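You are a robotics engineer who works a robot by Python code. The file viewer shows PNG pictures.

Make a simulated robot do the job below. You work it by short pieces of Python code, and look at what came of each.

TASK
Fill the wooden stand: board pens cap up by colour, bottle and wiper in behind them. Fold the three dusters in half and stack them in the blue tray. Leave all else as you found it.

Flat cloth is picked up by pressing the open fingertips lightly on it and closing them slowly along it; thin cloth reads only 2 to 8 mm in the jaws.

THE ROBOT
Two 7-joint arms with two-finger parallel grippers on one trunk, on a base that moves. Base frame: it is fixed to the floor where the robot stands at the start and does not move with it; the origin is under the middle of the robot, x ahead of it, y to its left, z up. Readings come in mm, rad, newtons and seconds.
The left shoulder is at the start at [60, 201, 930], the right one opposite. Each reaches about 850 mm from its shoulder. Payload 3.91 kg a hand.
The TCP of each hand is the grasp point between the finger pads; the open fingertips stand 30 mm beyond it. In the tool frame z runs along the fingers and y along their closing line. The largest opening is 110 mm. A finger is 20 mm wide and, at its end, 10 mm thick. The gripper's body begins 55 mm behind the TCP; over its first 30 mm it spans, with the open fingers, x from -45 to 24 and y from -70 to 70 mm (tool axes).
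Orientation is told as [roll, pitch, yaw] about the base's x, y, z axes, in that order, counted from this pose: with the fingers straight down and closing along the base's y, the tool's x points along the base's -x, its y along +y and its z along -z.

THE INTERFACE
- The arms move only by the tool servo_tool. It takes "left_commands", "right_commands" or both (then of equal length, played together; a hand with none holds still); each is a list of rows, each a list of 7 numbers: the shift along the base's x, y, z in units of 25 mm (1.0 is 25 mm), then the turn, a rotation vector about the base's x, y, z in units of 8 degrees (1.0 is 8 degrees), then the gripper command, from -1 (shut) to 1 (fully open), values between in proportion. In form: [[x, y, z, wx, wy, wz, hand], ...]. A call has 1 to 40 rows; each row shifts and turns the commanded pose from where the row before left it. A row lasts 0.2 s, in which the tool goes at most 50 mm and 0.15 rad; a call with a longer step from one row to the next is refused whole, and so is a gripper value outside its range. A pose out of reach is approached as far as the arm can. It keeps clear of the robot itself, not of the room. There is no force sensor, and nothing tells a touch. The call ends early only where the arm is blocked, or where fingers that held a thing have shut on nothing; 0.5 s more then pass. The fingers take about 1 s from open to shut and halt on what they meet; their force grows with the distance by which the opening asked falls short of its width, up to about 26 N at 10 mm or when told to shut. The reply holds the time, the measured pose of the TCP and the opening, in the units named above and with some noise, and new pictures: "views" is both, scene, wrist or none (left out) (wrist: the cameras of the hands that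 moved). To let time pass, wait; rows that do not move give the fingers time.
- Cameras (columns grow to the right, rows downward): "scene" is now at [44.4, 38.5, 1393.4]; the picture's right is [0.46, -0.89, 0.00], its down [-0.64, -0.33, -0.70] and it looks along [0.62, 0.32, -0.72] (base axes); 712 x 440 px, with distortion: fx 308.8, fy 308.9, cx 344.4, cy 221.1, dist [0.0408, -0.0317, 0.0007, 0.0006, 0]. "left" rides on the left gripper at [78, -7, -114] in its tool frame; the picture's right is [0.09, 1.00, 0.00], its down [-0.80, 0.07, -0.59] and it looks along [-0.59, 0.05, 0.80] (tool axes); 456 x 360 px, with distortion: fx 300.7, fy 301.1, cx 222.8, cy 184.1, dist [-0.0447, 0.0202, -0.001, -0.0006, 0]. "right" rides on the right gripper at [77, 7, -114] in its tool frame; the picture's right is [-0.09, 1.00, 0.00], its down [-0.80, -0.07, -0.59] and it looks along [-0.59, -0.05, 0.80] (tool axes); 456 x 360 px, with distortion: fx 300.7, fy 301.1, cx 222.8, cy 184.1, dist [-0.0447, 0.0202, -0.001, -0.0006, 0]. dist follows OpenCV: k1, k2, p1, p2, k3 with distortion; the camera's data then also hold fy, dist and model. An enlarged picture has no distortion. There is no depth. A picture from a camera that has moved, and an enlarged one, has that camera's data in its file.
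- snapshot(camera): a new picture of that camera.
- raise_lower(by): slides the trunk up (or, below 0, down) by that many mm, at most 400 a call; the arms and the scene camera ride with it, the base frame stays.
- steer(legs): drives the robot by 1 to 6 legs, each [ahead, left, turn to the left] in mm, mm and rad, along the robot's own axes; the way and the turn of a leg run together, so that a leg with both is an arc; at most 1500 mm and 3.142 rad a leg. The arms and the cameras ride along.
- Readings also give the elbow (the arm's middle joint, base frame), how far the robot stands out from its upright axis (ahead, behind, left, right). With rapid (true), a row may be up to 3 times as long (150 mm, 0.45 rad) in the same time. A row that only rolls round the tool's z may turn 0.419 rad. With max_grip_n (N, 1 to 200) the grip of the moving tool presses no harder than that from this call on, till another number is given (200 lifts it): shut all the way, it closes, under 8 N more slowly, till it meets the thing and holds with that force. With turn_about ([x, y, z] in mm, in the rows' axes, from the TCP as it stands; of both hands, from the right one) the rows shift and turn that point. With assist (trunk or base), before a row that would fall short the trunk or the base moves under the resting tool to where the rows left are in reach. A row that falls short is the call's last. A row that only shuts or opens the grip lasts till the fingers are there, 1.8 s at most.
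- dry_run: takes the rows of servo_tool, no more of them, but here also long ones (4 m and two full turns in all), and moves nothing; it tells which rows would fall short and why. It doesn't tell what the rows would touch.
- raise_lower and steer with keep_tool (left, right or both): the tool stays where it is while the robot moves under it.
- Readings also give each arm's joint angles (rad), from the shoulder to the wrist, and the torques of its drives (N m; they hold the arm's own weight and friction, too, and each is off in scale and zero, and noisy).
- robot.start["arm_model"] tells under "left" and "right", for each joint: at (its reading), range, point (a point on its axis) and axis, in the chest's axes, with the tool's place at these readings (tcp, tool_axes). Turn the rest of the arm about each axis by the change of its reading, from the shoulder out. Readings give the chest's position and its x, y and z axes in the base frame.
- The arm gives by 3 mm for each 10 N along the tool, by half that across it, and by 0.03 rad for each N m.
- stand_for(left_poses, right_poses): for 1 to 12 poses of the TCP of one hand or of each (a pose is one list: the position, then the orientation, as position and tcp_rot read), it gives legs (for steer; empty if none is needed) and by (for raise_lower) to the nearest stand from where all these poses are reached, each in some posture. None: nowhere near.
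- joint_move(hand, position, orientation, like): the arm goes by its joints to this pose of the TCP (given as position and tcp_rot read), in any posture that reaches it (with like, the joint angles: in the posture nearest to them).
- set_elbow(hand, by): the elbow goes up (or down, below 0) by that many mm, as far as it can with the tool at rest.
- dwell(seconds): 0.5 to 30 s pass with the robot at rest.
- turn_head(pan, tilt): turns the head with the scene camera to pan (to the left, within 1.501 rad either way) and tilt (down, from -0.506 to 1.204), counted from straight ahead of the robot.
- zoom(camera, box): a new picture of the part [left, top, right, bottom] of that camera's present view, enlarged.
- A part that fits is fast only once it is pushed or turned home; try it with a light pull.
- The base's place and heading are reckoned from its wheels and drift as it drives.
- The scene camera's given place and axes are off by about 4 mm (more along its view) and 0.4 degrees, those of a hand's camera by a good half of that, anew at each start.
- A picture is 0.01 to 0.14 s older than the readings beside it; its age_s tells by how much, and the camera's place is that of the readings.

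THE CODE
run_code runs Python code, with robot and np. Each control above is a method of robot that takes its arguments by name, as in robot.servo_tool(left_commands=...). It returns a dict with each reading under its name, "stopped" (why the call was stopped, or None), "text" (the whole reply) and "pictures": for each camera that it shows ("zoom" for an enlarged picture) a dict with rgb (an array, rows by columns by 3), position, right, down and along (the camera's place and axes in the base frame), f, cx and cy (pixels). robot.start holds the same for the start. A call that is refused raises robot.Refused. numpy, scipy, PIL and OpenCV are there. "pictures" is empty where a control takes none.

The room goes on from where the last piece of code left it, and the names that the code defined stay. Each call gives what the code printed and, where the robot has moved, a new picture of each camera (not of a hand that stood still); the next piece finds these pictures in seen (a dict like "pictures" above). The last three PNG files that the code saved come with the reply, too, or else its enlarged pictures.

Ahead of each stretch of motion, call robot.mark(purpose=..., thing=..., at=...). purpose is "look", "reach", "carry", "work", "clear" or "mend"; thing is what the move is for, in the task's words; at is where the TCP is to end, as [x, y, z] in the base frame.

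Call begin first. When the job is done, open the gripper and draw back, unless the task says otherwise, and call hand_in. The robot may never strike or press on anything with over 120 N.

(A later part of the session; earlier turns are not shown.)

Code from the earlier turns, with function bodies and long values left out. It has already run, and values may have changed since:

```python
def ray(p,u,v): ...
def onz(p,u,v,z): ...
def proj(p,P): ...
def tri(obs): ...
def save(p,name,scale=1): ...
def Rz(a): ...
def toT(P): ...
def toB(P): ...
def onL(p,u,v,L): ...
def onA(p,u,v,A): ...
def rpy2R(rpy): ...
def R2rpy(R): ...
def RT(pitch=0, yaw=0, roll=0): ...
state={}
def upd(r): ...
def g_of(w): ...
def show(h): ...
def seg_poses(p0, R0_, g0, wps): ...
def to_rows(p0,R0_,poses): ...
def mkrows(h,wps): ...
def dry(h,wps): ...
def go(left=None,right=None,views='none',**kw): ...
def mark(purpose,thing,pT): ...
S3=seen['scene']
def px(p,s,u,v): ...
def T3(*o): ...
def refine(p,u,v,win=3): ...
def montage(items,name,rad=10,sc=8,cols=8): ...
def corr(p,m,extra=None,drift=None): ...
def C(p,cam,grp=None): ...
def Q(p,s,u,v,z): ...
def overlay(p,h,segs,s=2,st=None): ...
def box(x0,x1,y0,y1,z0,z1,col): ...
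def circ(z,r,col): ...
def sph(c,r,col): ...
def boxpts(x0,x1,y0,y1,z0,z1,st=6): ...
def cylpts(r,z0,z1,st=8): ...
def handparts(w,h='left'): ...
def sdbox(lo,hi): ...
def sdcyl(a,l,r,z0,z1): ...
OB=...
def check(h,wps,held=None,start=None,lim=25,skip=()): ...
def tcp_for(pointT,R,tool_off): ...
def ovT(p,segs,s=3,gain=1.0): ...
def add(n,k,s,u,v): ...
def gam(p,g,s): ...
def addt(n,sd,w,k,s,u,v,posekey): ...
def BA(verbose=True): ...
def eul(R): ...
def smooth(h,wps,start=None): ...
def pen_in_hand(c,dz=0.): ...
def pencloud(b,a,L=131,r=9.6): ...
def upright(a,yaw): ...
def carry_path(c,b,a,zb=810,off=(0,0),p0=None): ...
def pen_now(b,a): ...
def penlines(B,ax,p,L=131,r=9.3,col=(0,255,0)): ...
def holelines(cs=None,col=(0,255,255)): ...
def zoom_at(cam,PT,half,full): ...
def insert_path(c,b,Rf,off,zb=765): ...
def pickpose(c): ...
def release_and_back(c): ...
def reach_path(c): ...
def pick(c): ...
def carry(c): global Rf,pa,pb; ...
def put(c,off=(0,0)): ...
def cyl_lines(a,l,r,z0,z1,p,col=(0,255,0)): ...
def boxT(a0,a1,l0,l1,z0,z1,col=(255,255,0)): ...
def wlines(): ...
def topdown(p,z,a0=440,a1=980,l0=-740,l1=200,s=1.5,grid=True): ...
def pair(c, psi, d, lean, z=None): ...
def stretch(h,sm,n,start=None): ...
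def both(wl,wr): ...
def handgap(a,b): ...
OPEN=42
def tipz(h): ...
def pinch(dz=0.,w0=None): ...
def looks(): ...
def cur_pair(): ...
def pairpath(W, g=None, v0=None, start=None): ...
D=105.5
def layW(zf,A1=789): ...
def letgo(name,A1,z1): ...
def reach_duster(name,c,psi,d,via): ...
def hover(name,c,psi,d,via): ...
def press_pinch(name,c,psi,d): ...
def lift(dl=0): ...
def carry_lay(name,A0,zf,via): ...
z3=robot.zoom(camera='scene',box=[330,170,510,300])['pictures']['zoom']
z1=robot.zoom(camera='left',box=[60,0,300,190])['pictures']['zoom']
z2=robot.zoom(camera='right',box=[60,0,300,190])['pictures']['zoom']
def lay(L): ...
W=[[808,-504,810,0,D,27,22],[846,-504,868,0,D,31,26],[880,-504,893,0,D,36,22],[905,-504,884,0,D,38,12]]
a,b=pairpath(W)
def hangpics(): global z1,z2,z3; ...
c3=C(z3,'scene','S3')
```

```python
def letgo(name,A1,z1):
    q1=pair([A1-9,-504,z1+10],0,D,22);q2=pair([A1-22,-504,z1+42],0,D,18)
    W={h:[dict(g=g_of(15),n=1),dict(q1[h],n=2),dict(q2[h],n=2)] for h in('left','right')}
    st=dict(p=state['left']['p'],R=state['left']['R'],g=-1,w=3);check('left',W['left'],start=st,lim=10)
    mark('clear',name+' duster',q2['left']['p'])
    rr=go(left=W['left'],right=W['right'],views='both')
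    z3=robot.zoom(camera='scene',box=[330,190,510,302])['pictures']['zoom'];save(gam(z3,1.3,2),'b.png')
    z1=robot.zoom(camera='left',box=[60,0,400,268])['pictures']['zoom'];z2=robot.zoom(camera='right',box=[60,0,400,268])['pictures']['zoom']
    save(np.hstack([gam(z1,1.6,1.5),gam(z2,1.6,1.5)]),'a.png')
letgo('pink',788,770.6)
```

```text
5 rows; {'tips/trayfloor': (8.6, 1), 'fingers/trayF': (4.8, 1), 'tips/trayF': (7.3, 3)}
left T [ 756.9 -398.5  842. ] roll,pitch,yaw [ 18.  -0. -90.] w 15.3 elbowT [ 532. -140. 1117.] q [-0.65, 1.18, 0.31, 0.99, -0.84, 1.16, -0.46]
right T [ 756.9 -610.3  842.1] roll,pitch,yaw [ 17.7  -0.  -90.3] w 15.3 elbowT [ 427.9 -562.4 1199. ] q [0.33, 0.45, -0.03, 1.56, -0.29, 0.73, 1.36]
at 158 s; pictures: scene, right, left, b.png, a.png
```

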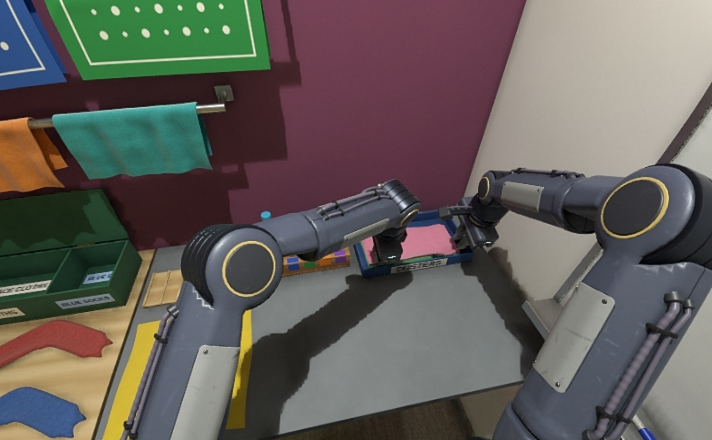

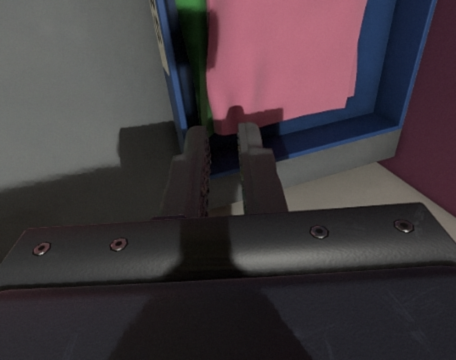

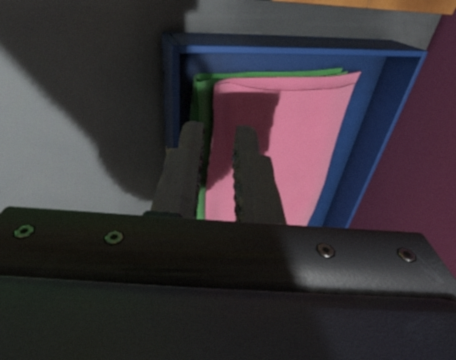

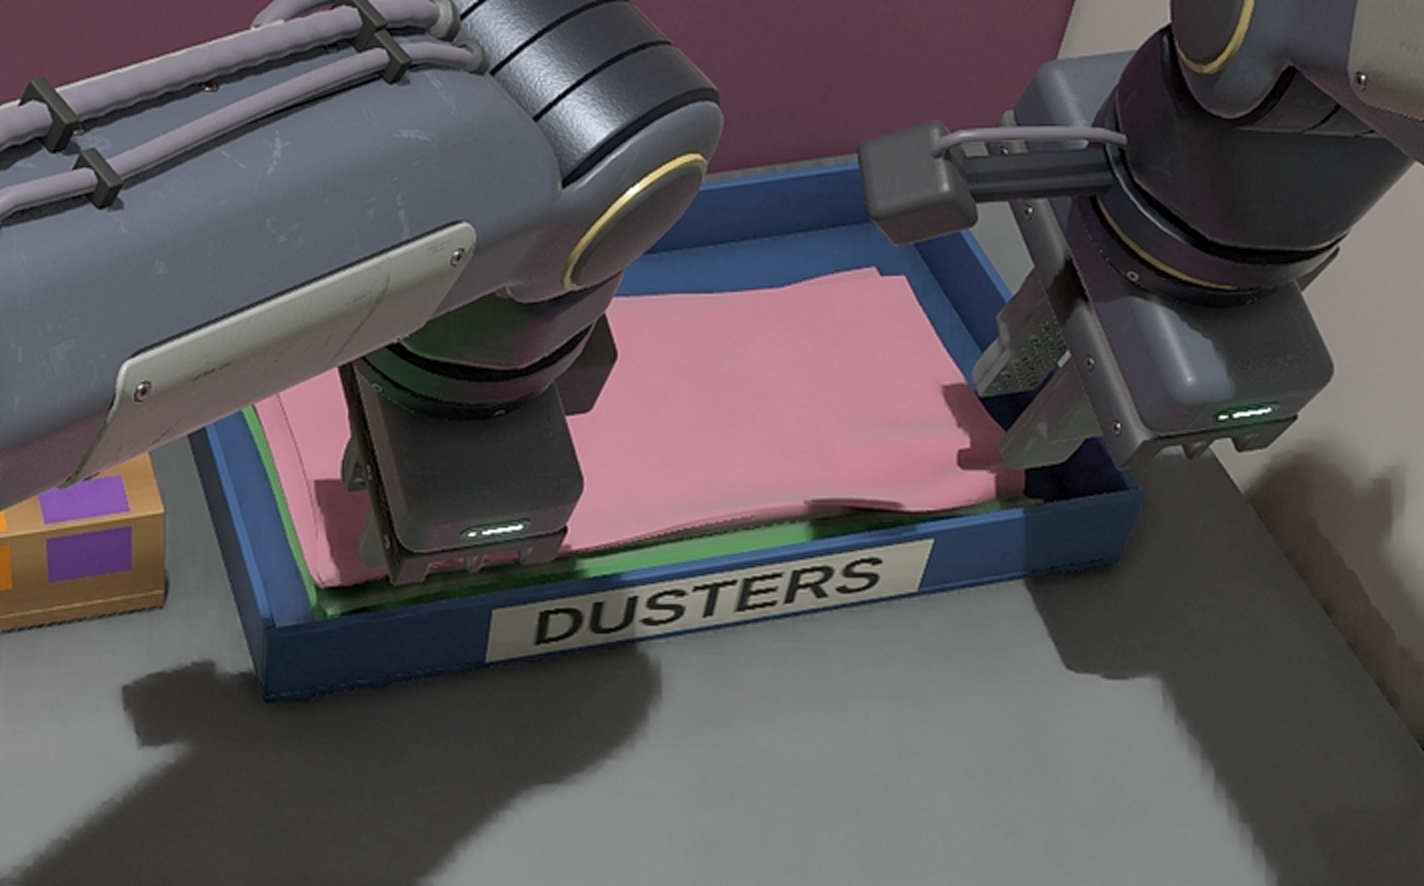

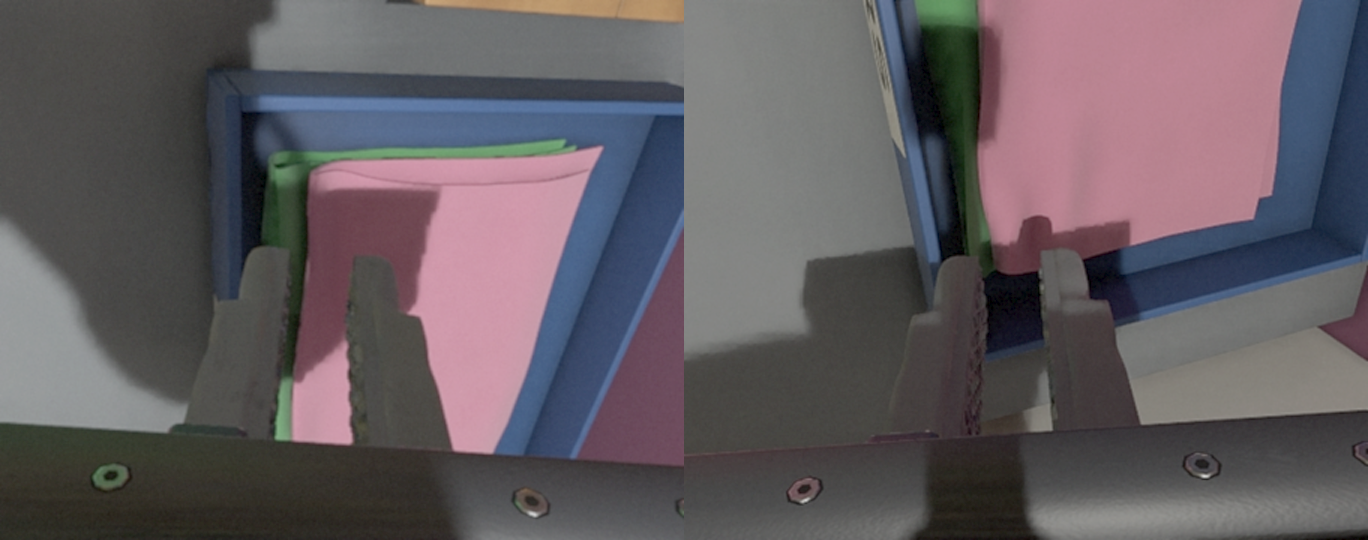

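```python
def hover(name,c,psi,d,via):
    W=via+[[c[0],c[1],768,psi,d,0,16]]
    a,b=pairpath(W,g=g_of(OPEN),v0=30);check('left',a,lim=25,skip=('table',));check('right',b,lim=25,skip=('table',))
    t=robot.dry_run(left_commands=mkrows('left',a),right_commands=mkrows('right',b))['text'];print(t)
    if 'every row' not in t: return
    mark('reach',name+' duster',pair([*c,751],psi,d,0)['left']['p'])
    rr=go(left=a,right=b,views='both');print(rr['stands out']);return rr
rr=hover('yellow',[597.3,44.5],0.2,105.5,[[700,-450,826,0,105.5,11,42],[630,-200,820,0,105.5,4,46],[599,25,796,0.2,105.5,0,30]])
```

```text
17 rows; {}
17 rows; {}
every row is in reach
left T [596.4 150.3 798.6] roll,pitch,yaw [ -0.2   0.2 -89.7] w 42.3 elbowT [ 365.4  147.  1215. ] q [0.53, 0.3, 0.19, 1.96, -0.53, 0.83, -1.58]
right T [598.6 -60.9 797.4] roll,pitch,yaw [  0.1   0.4 -89.9] w 42.3 elbowT [ 489.8 -298.9 1174. ] q [-0.75, 0.97, 0.15, 1.5, -0.43, 1.0, 2.72]
[430.0, 290.0, 460.0, 300.0]
at 163 s; pictures: scene, right, left
```

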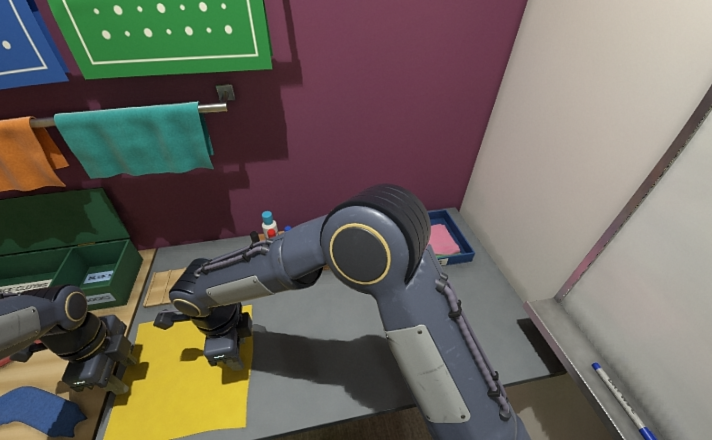

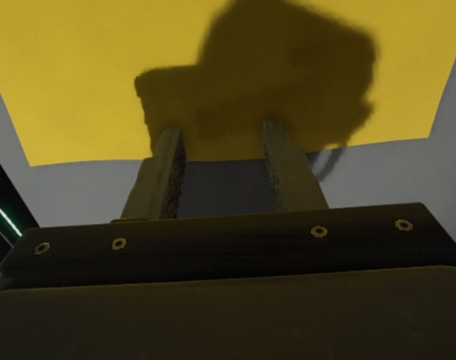

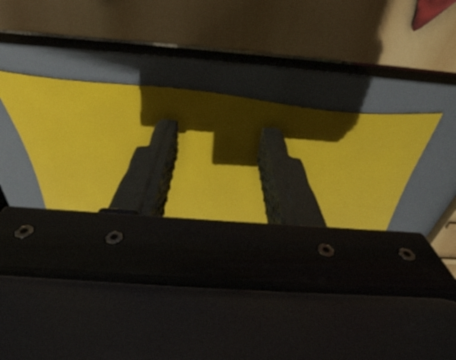

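```python
cl=C(seen['left'],'left');cr=C(seen['right'],'right')
FL=Q(cl,1,442.5,113,752);NR=Q(cr,1,30,166,752);FR=Q(cr,1,428,137,752);print(FL,NR,FR,(NR+FR)/2)
if abs((NR+FR)[0]/2-597.5)<3 and abs(FL[0]-722.5)<4: rr=press_pinch('yellow',[597.3,44.5],0.1,105.5)
```

```text
[721.9 170.1 752. ] [471.3 -77.3 752. ] [722.2 -77.5 752. ] [596.8 -77.4 752. ]
left T [598.1 149.1 781.7] roll,pitch,yaw [  0.3  -0.5 -89.9] w 2.7 elbowT [ 375.9  151.3 1210. ] q [0.52, 0.34, 0.17, 1.98, -0.58, 0.77, -1.54]
right T [597.7 -60.8 781.9] roll,pitch,yaw [  0.2  -0.3 -90. ] w 2.4 elbowT [ 492.2 -295.6 1169. ] q [-0.74, 0.99, 0.13, 1.52, -0.43, 0.94, 2.73]
left [598.2 149.4 751.7] 2.7 [-2.8 -7.8  1.9 -2.2  0.1  0.2  0. ]
right [597.8 -60.6 751.9] 2.4 [ -3.3 -13.2   1.2  -3.6   0.1   0.4   0. ]
at 172 s; pictures: scene, right, left, a.png
```

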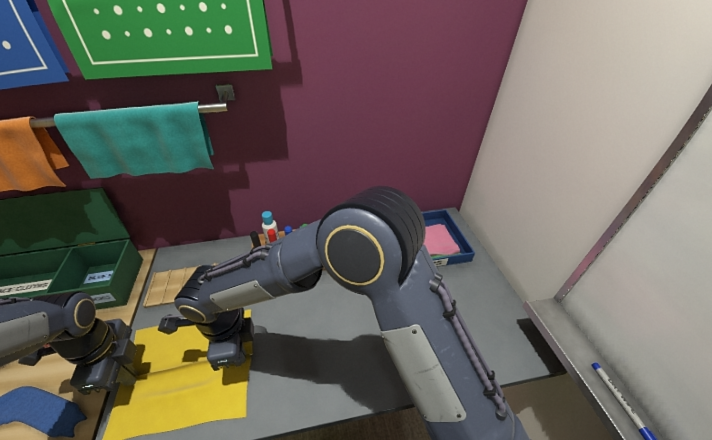

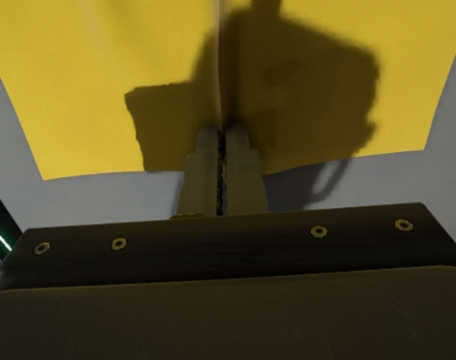

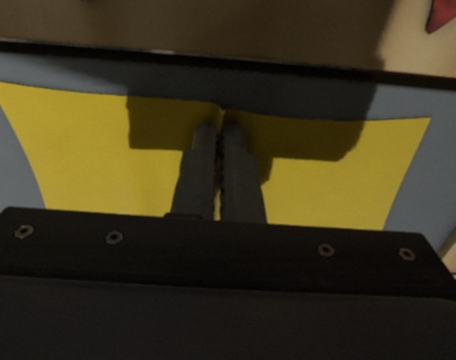

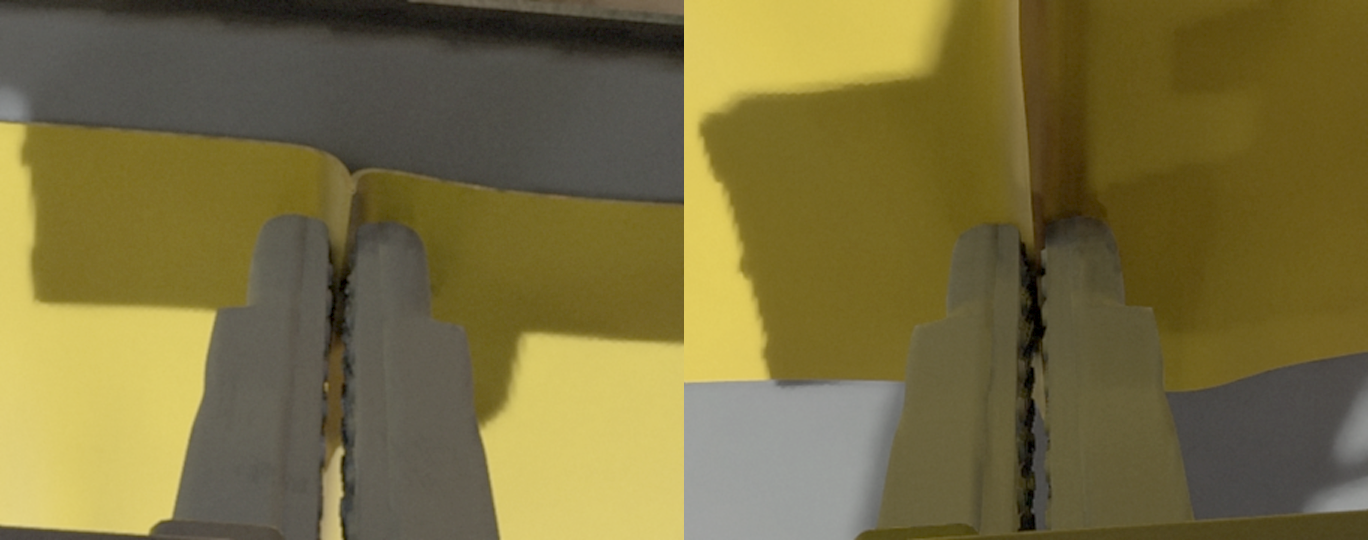

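```python
cp=cur_pair();print(np.array(cp))
W=[[cp[0],cp[1],778,0,cp[4]+.2,0,18],[cp[0]+2,cp[1]-2,853,0,D,0,28],[606,10,910,0,D,3,30],[630,-200,922,0,D,9,44],[690,-440,924,0,D,18,42],[800,-503,920,0,D,30,36],[880,-504,897,0,D,37,22],[905,-504,886,0,D,38,12]]
a,b=pairpath(W)
check('left',a,held=np.zeros((1,3)),skip=('table',));check('right',b,held=np.zeros((1,3)),skip=('table',))
mn={}
for x,y in zip(a,b):
    cc=(x['p']+y['p'])/2+30*toT(x['R'][:,2]);P=boxpts(-12,18,-130,130,-120,0,10)+cc
    for on,f in OB.items():
        if on!='table' and not on.startswith('trayfl'): mn[on]=min(mn.get(on,99),round(float(f(P).min()),1))
print({k:v for k,v in mn.items() if v<30})
t=robot.dry_run(left_commands=mkrows('left',a),right_commands=mkrows('right',b))['text'];print(t)
```

```text
[598.   44.4 751.8  -0.1 105.    0.3]
27 rows; {}
27 rows; {}
{'trayF': 18.4, 'trayB': -1.0, 'trayL': 15.0, 'trayR': 15.0}
every row is in reach
at 172 s; pictures: scene
```

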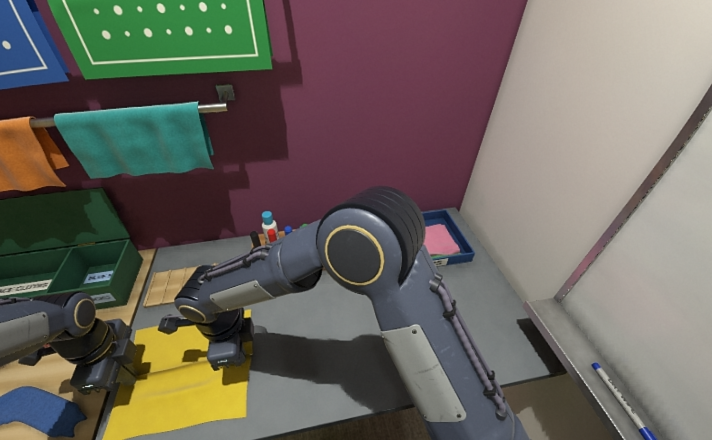

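```python
mark('carry','yellow duster',pair([790,-504,775],0,D,25)['left']['p'])
rr=go(left=a,right=b,views='both');print(np.array(cur_pair()));hangpics()
```

```text
left T [ 886.3 -398.   907.4] roll,pitch,yaw [ 37.8   0.5 -90.2] w 2.4 elbowT [ 548.4 -163.  1071. ] q [-0.63, 1.33, 0.37, 0.53, -1.12, 1.14, -0.62]
right T [ 887.1 -609.7  908. ] roll,pitch,yaw [ 37.8   0.4 -89.8] w 2.4 elbowT [ 473.7 -543.5 1181. ] q [0.2, 0.59, -0.15, 1.24, -0.02, 0.58, 1.18]
[ 905.1 -504.   884.     0.2  105.7   37.8]
at 179 s; pictures: scene, right, left, b.png, a.png
```

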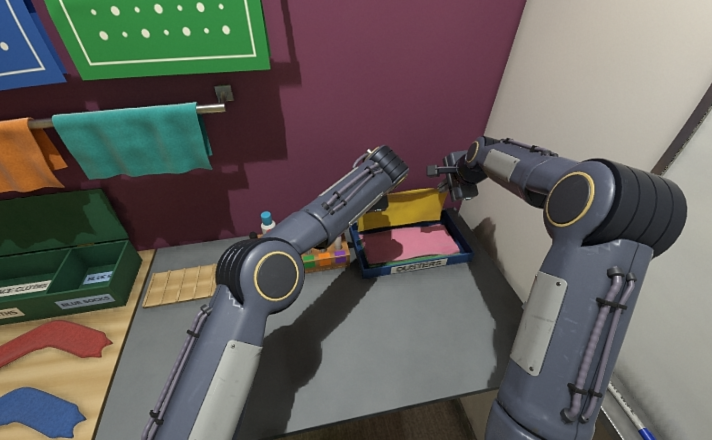

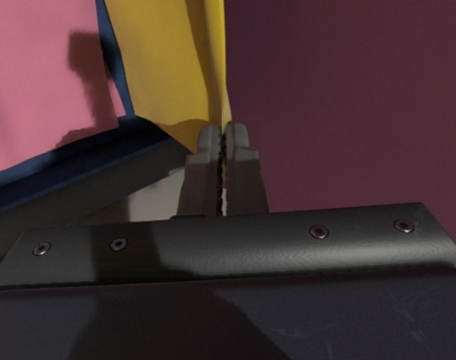

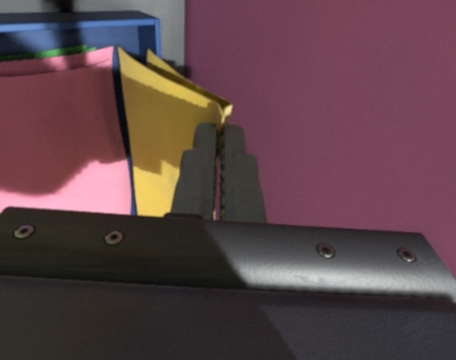

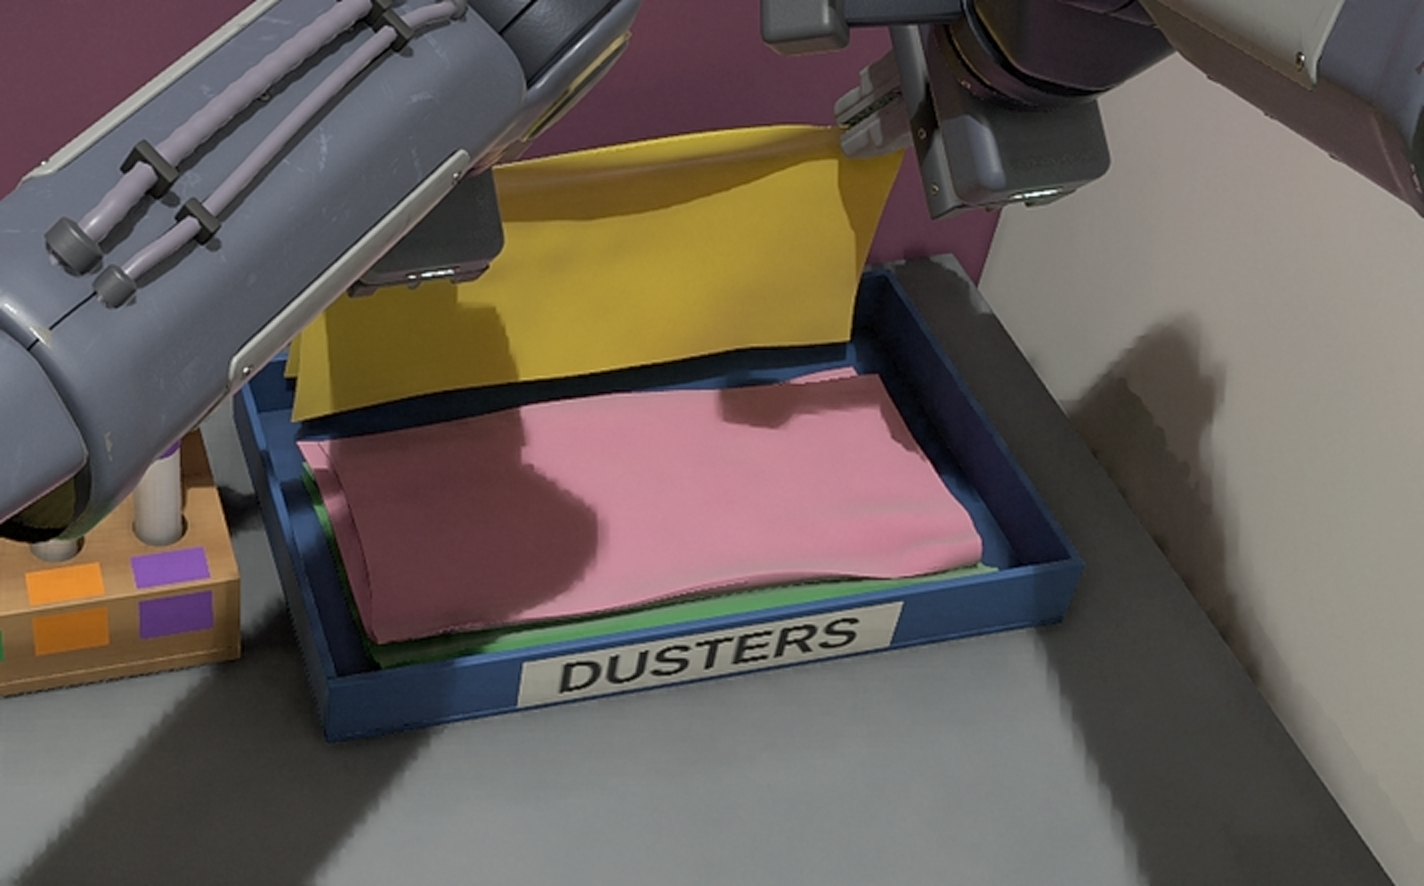

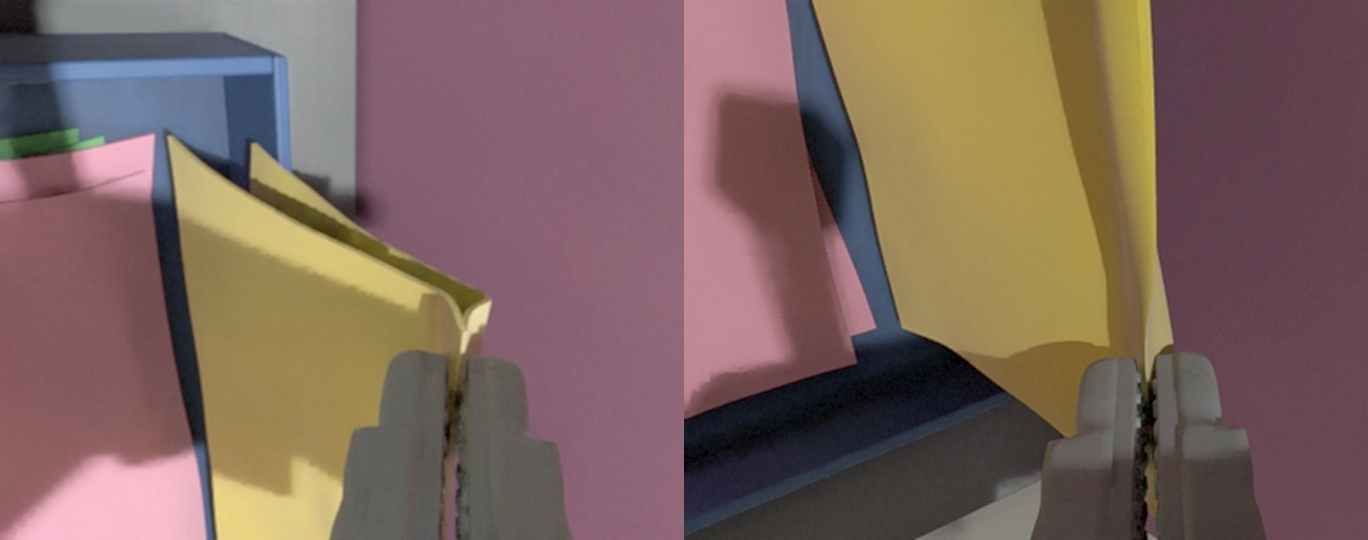

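```python
lay([[905,-504,875,0,D,38,9],[884,-504,864,0,D,36,12],[857,-504,843,0,D,33,16],[823,-504,805,0,D,29,18],[799,-504,780,0,D,26,13],[792,-504,774,0,D,25,8]])
```

```text
13 rows; {'tips/trayfloor': (14.8, 13)}
left T [ 778.8 -397.7  801.4] roll,pitch,yaw [ 25.4  -0.3 -90.2] w 2.4 elbowT [ 549.  -138.3 1093. ] q [-0.59, 1.25, 0.38, 1.04, -1.1, 1.05, -0.31]
right T [ 778.  -609.5  800.9] roll,pitch,yaw [ 25.1  -0.  -90.1] w 2.4 elbowT [ 457.2 -551.8 1189. ] q [0.24, 0.54, -0.21, 1.62, -0.05, 0.45, 1.15]
[ 791.2 -503.6  774.    -0.2  105.9   25.4] [ -6.  -14.5   2.5  -5.1  -0.3   0.2  -0. ] [ -3.1 -14.    0.3  -6.2   0.   -0.6   0. ]
at 182 s; pictures: scene, right, left, b.png, a.png
```

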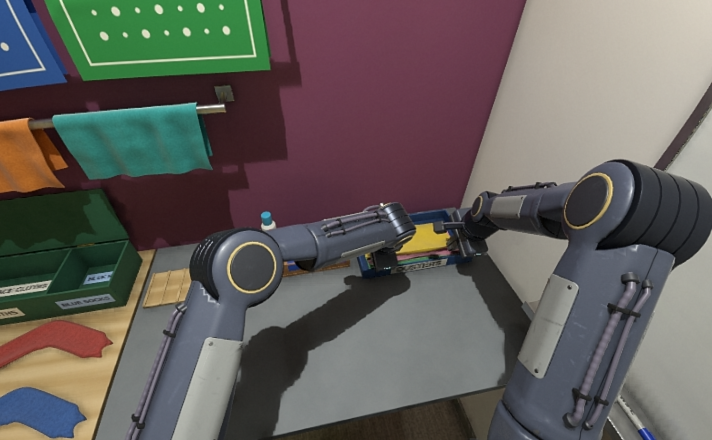

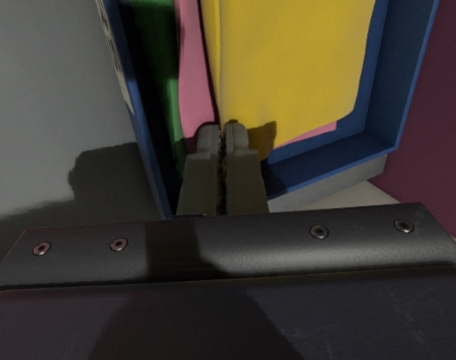

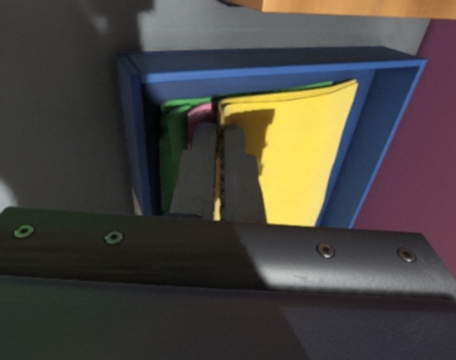

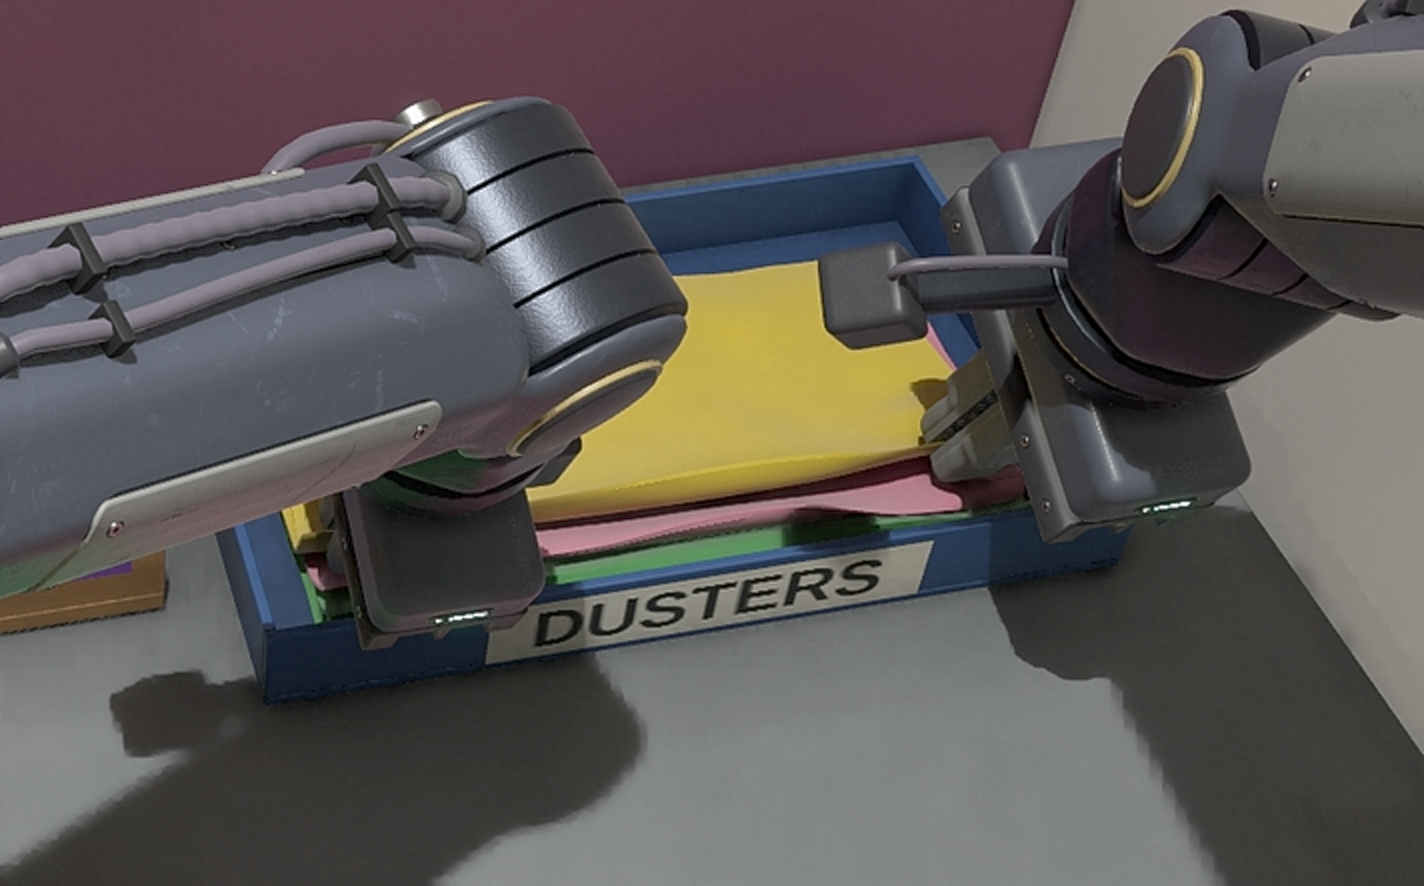

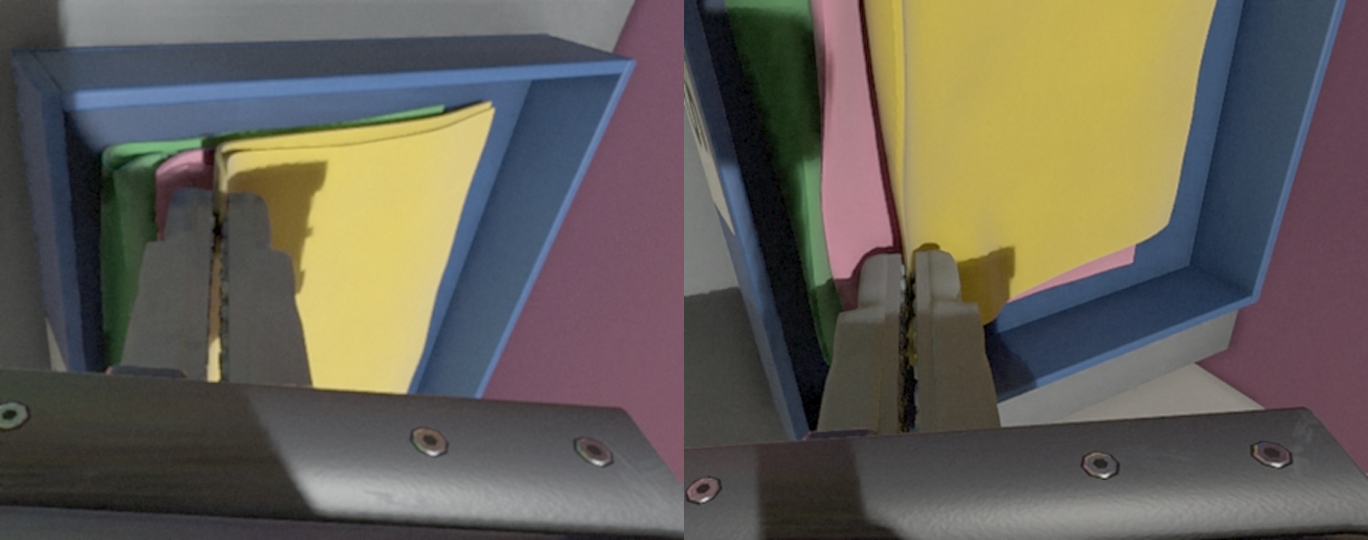

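```python
z1=robot.zoom(camera='right',box=[300,50,400,150])['pictures']['zoom'];z2=robot.zoom(camera='left',box=[290,60,390,139])['pictures']['zoom']
save(np.hstack([gam(z1,1.3,1.5),gam(z2,1.0,1.5)]),'a.png')
cr=C(seen['right'],'right');cl=C(seen['left'],'left')
print(Q(cr,1,353,110,760),Q(cl,1,357,80,760),Q(cr,1,335,131,760))
```

```text
[ 899.9 -624.4  760. ] [ 898.5 -376.8  760. ] [ 885.3 -637.   760. ]
at 182 s; pictures: a.png
```

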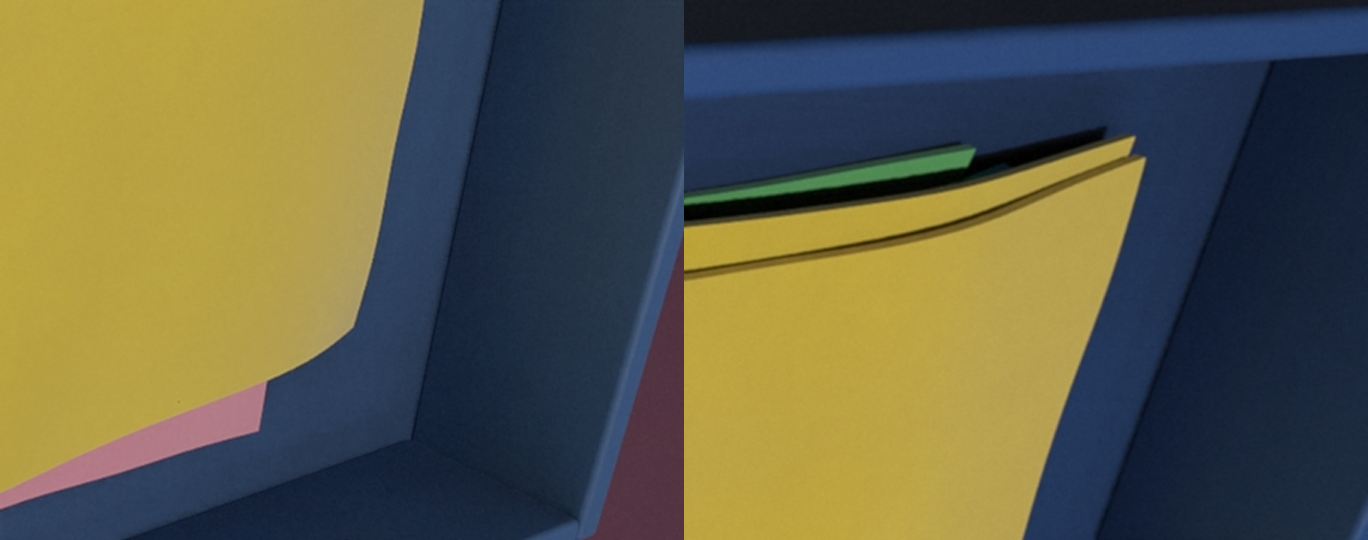

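```python
letgo('yellow',791.2,774)
```

```text
5 rows; {'fingers/trayF': (9.8, 1)}
left T [ 759.9 -398.7  844.3] roll,pitch,yaw [ 17.8  -0.2 -89.9] w 14.4 elbowT [ 545.3 -131.4 1103. ] q [-0.58, 1.21, 0.45, 0.96, -0.96, 1.23, -0.43]
right T [ 760.1 -609.6  844.6] roll,pitch,yaw [ 17.9  -0.5 -90.2] w 15.3 elbowT [ 437.3 -542.4 1204. ] q [0.18, 0.46, -0.24, 1.55, -0.13, 0.72, 1.24]
at 185 s; pictures: scene, right, left, b.png, a.png
```

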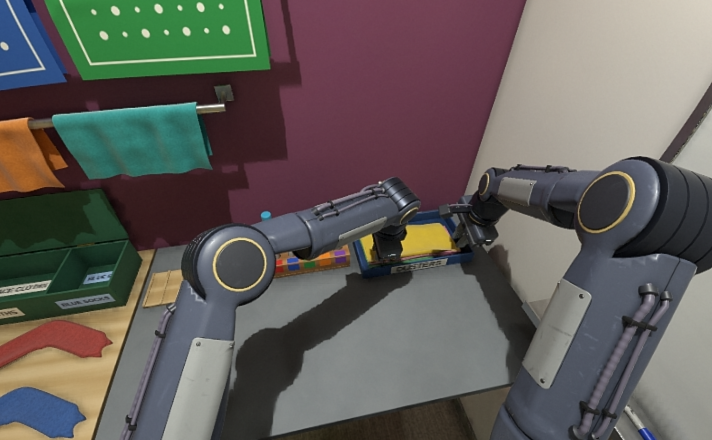

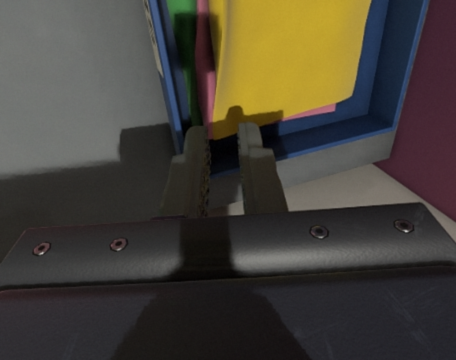

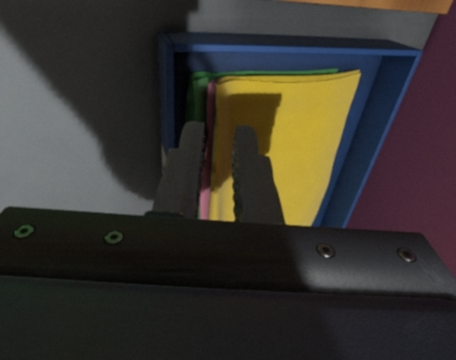

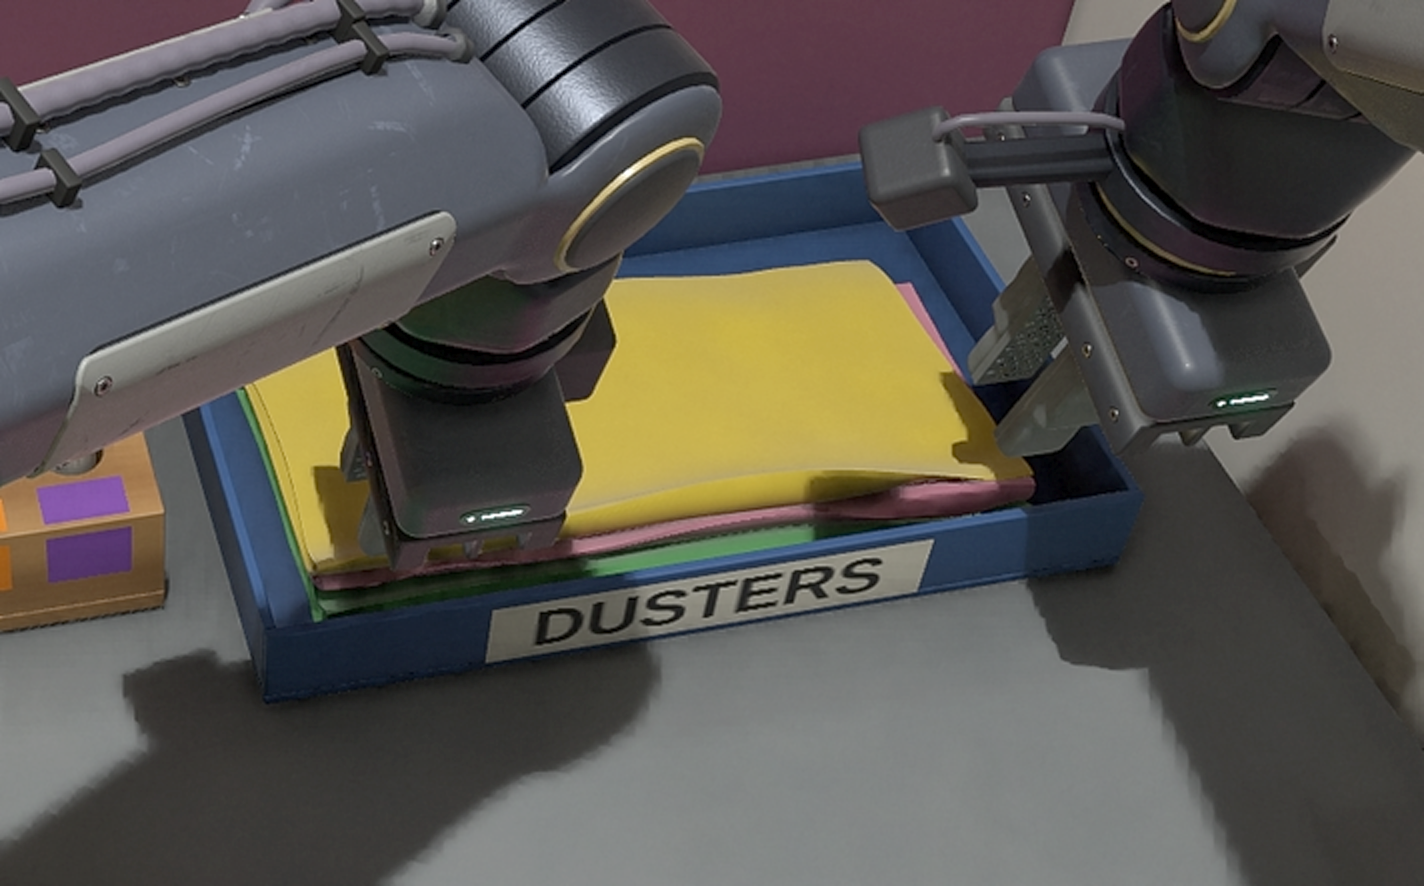

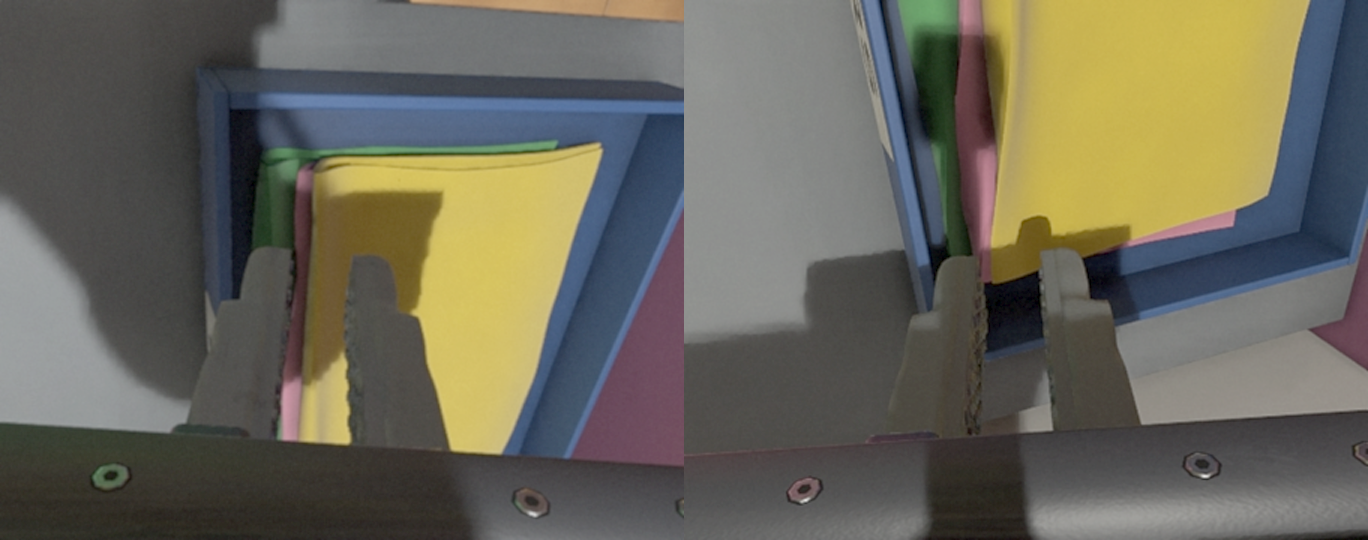

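```python
wl=[dict(p=[690,-330,868],R=RT(0,-90,12),g=1),dict(p=[560,-40,865],R=RT(0,-80,6),v=30)]
wr=[dict(p=[690,-596,880],R=RT(0,-90,12),g=1),dict(p=[600,-560,895],R=RT(0,-85,8),v=25)]
a,b=both(wl,wr);check('left',a);check('right',b);print(handgap(a,b))
mark('clear','dusters',[560,-40,865])
rr=go(left=a,right=b)
Sn=robot.snapshot(camera='scene')['pictures']['scene']
z1=robot.zoom(camera='scene',box=[235,195,365,288])['pictures']['zoom'];z2=robot.zoom(camera='scene',box=[345,198,480,285])['pictures']['zoom']
save(gam(z1,1.2,2),'a.png');save(gam(z2,1.2,2),'b.png');save(np.vstack([S3['rgb'],Sn['rgb']]),'c.png',1.6)
```

```text
12 rows; {}
12 rows; {}
89.2
left T [560.8 -40.6 865.6] roll,pitch,yaw [  6.    0.2 -79.9] w 109.5 elbowT [ 328.8  113.5 1240. ] q [0.21, 0.15, 0.56, 2.2, -0.59, 0.92, -0.7]
right T [ 600.4 -559.5  895.1] roll,pitch,yaw [  8.    0.3 -85.1] w 110.1 elbowT [ 298.  -531.1 1247. ] q [0.02, 0.03, -0.27, 1.97, -0.35, 0.93, 1.36]
at 188 s; pictures: scene, right, left, a.png, b.png, c.png
```

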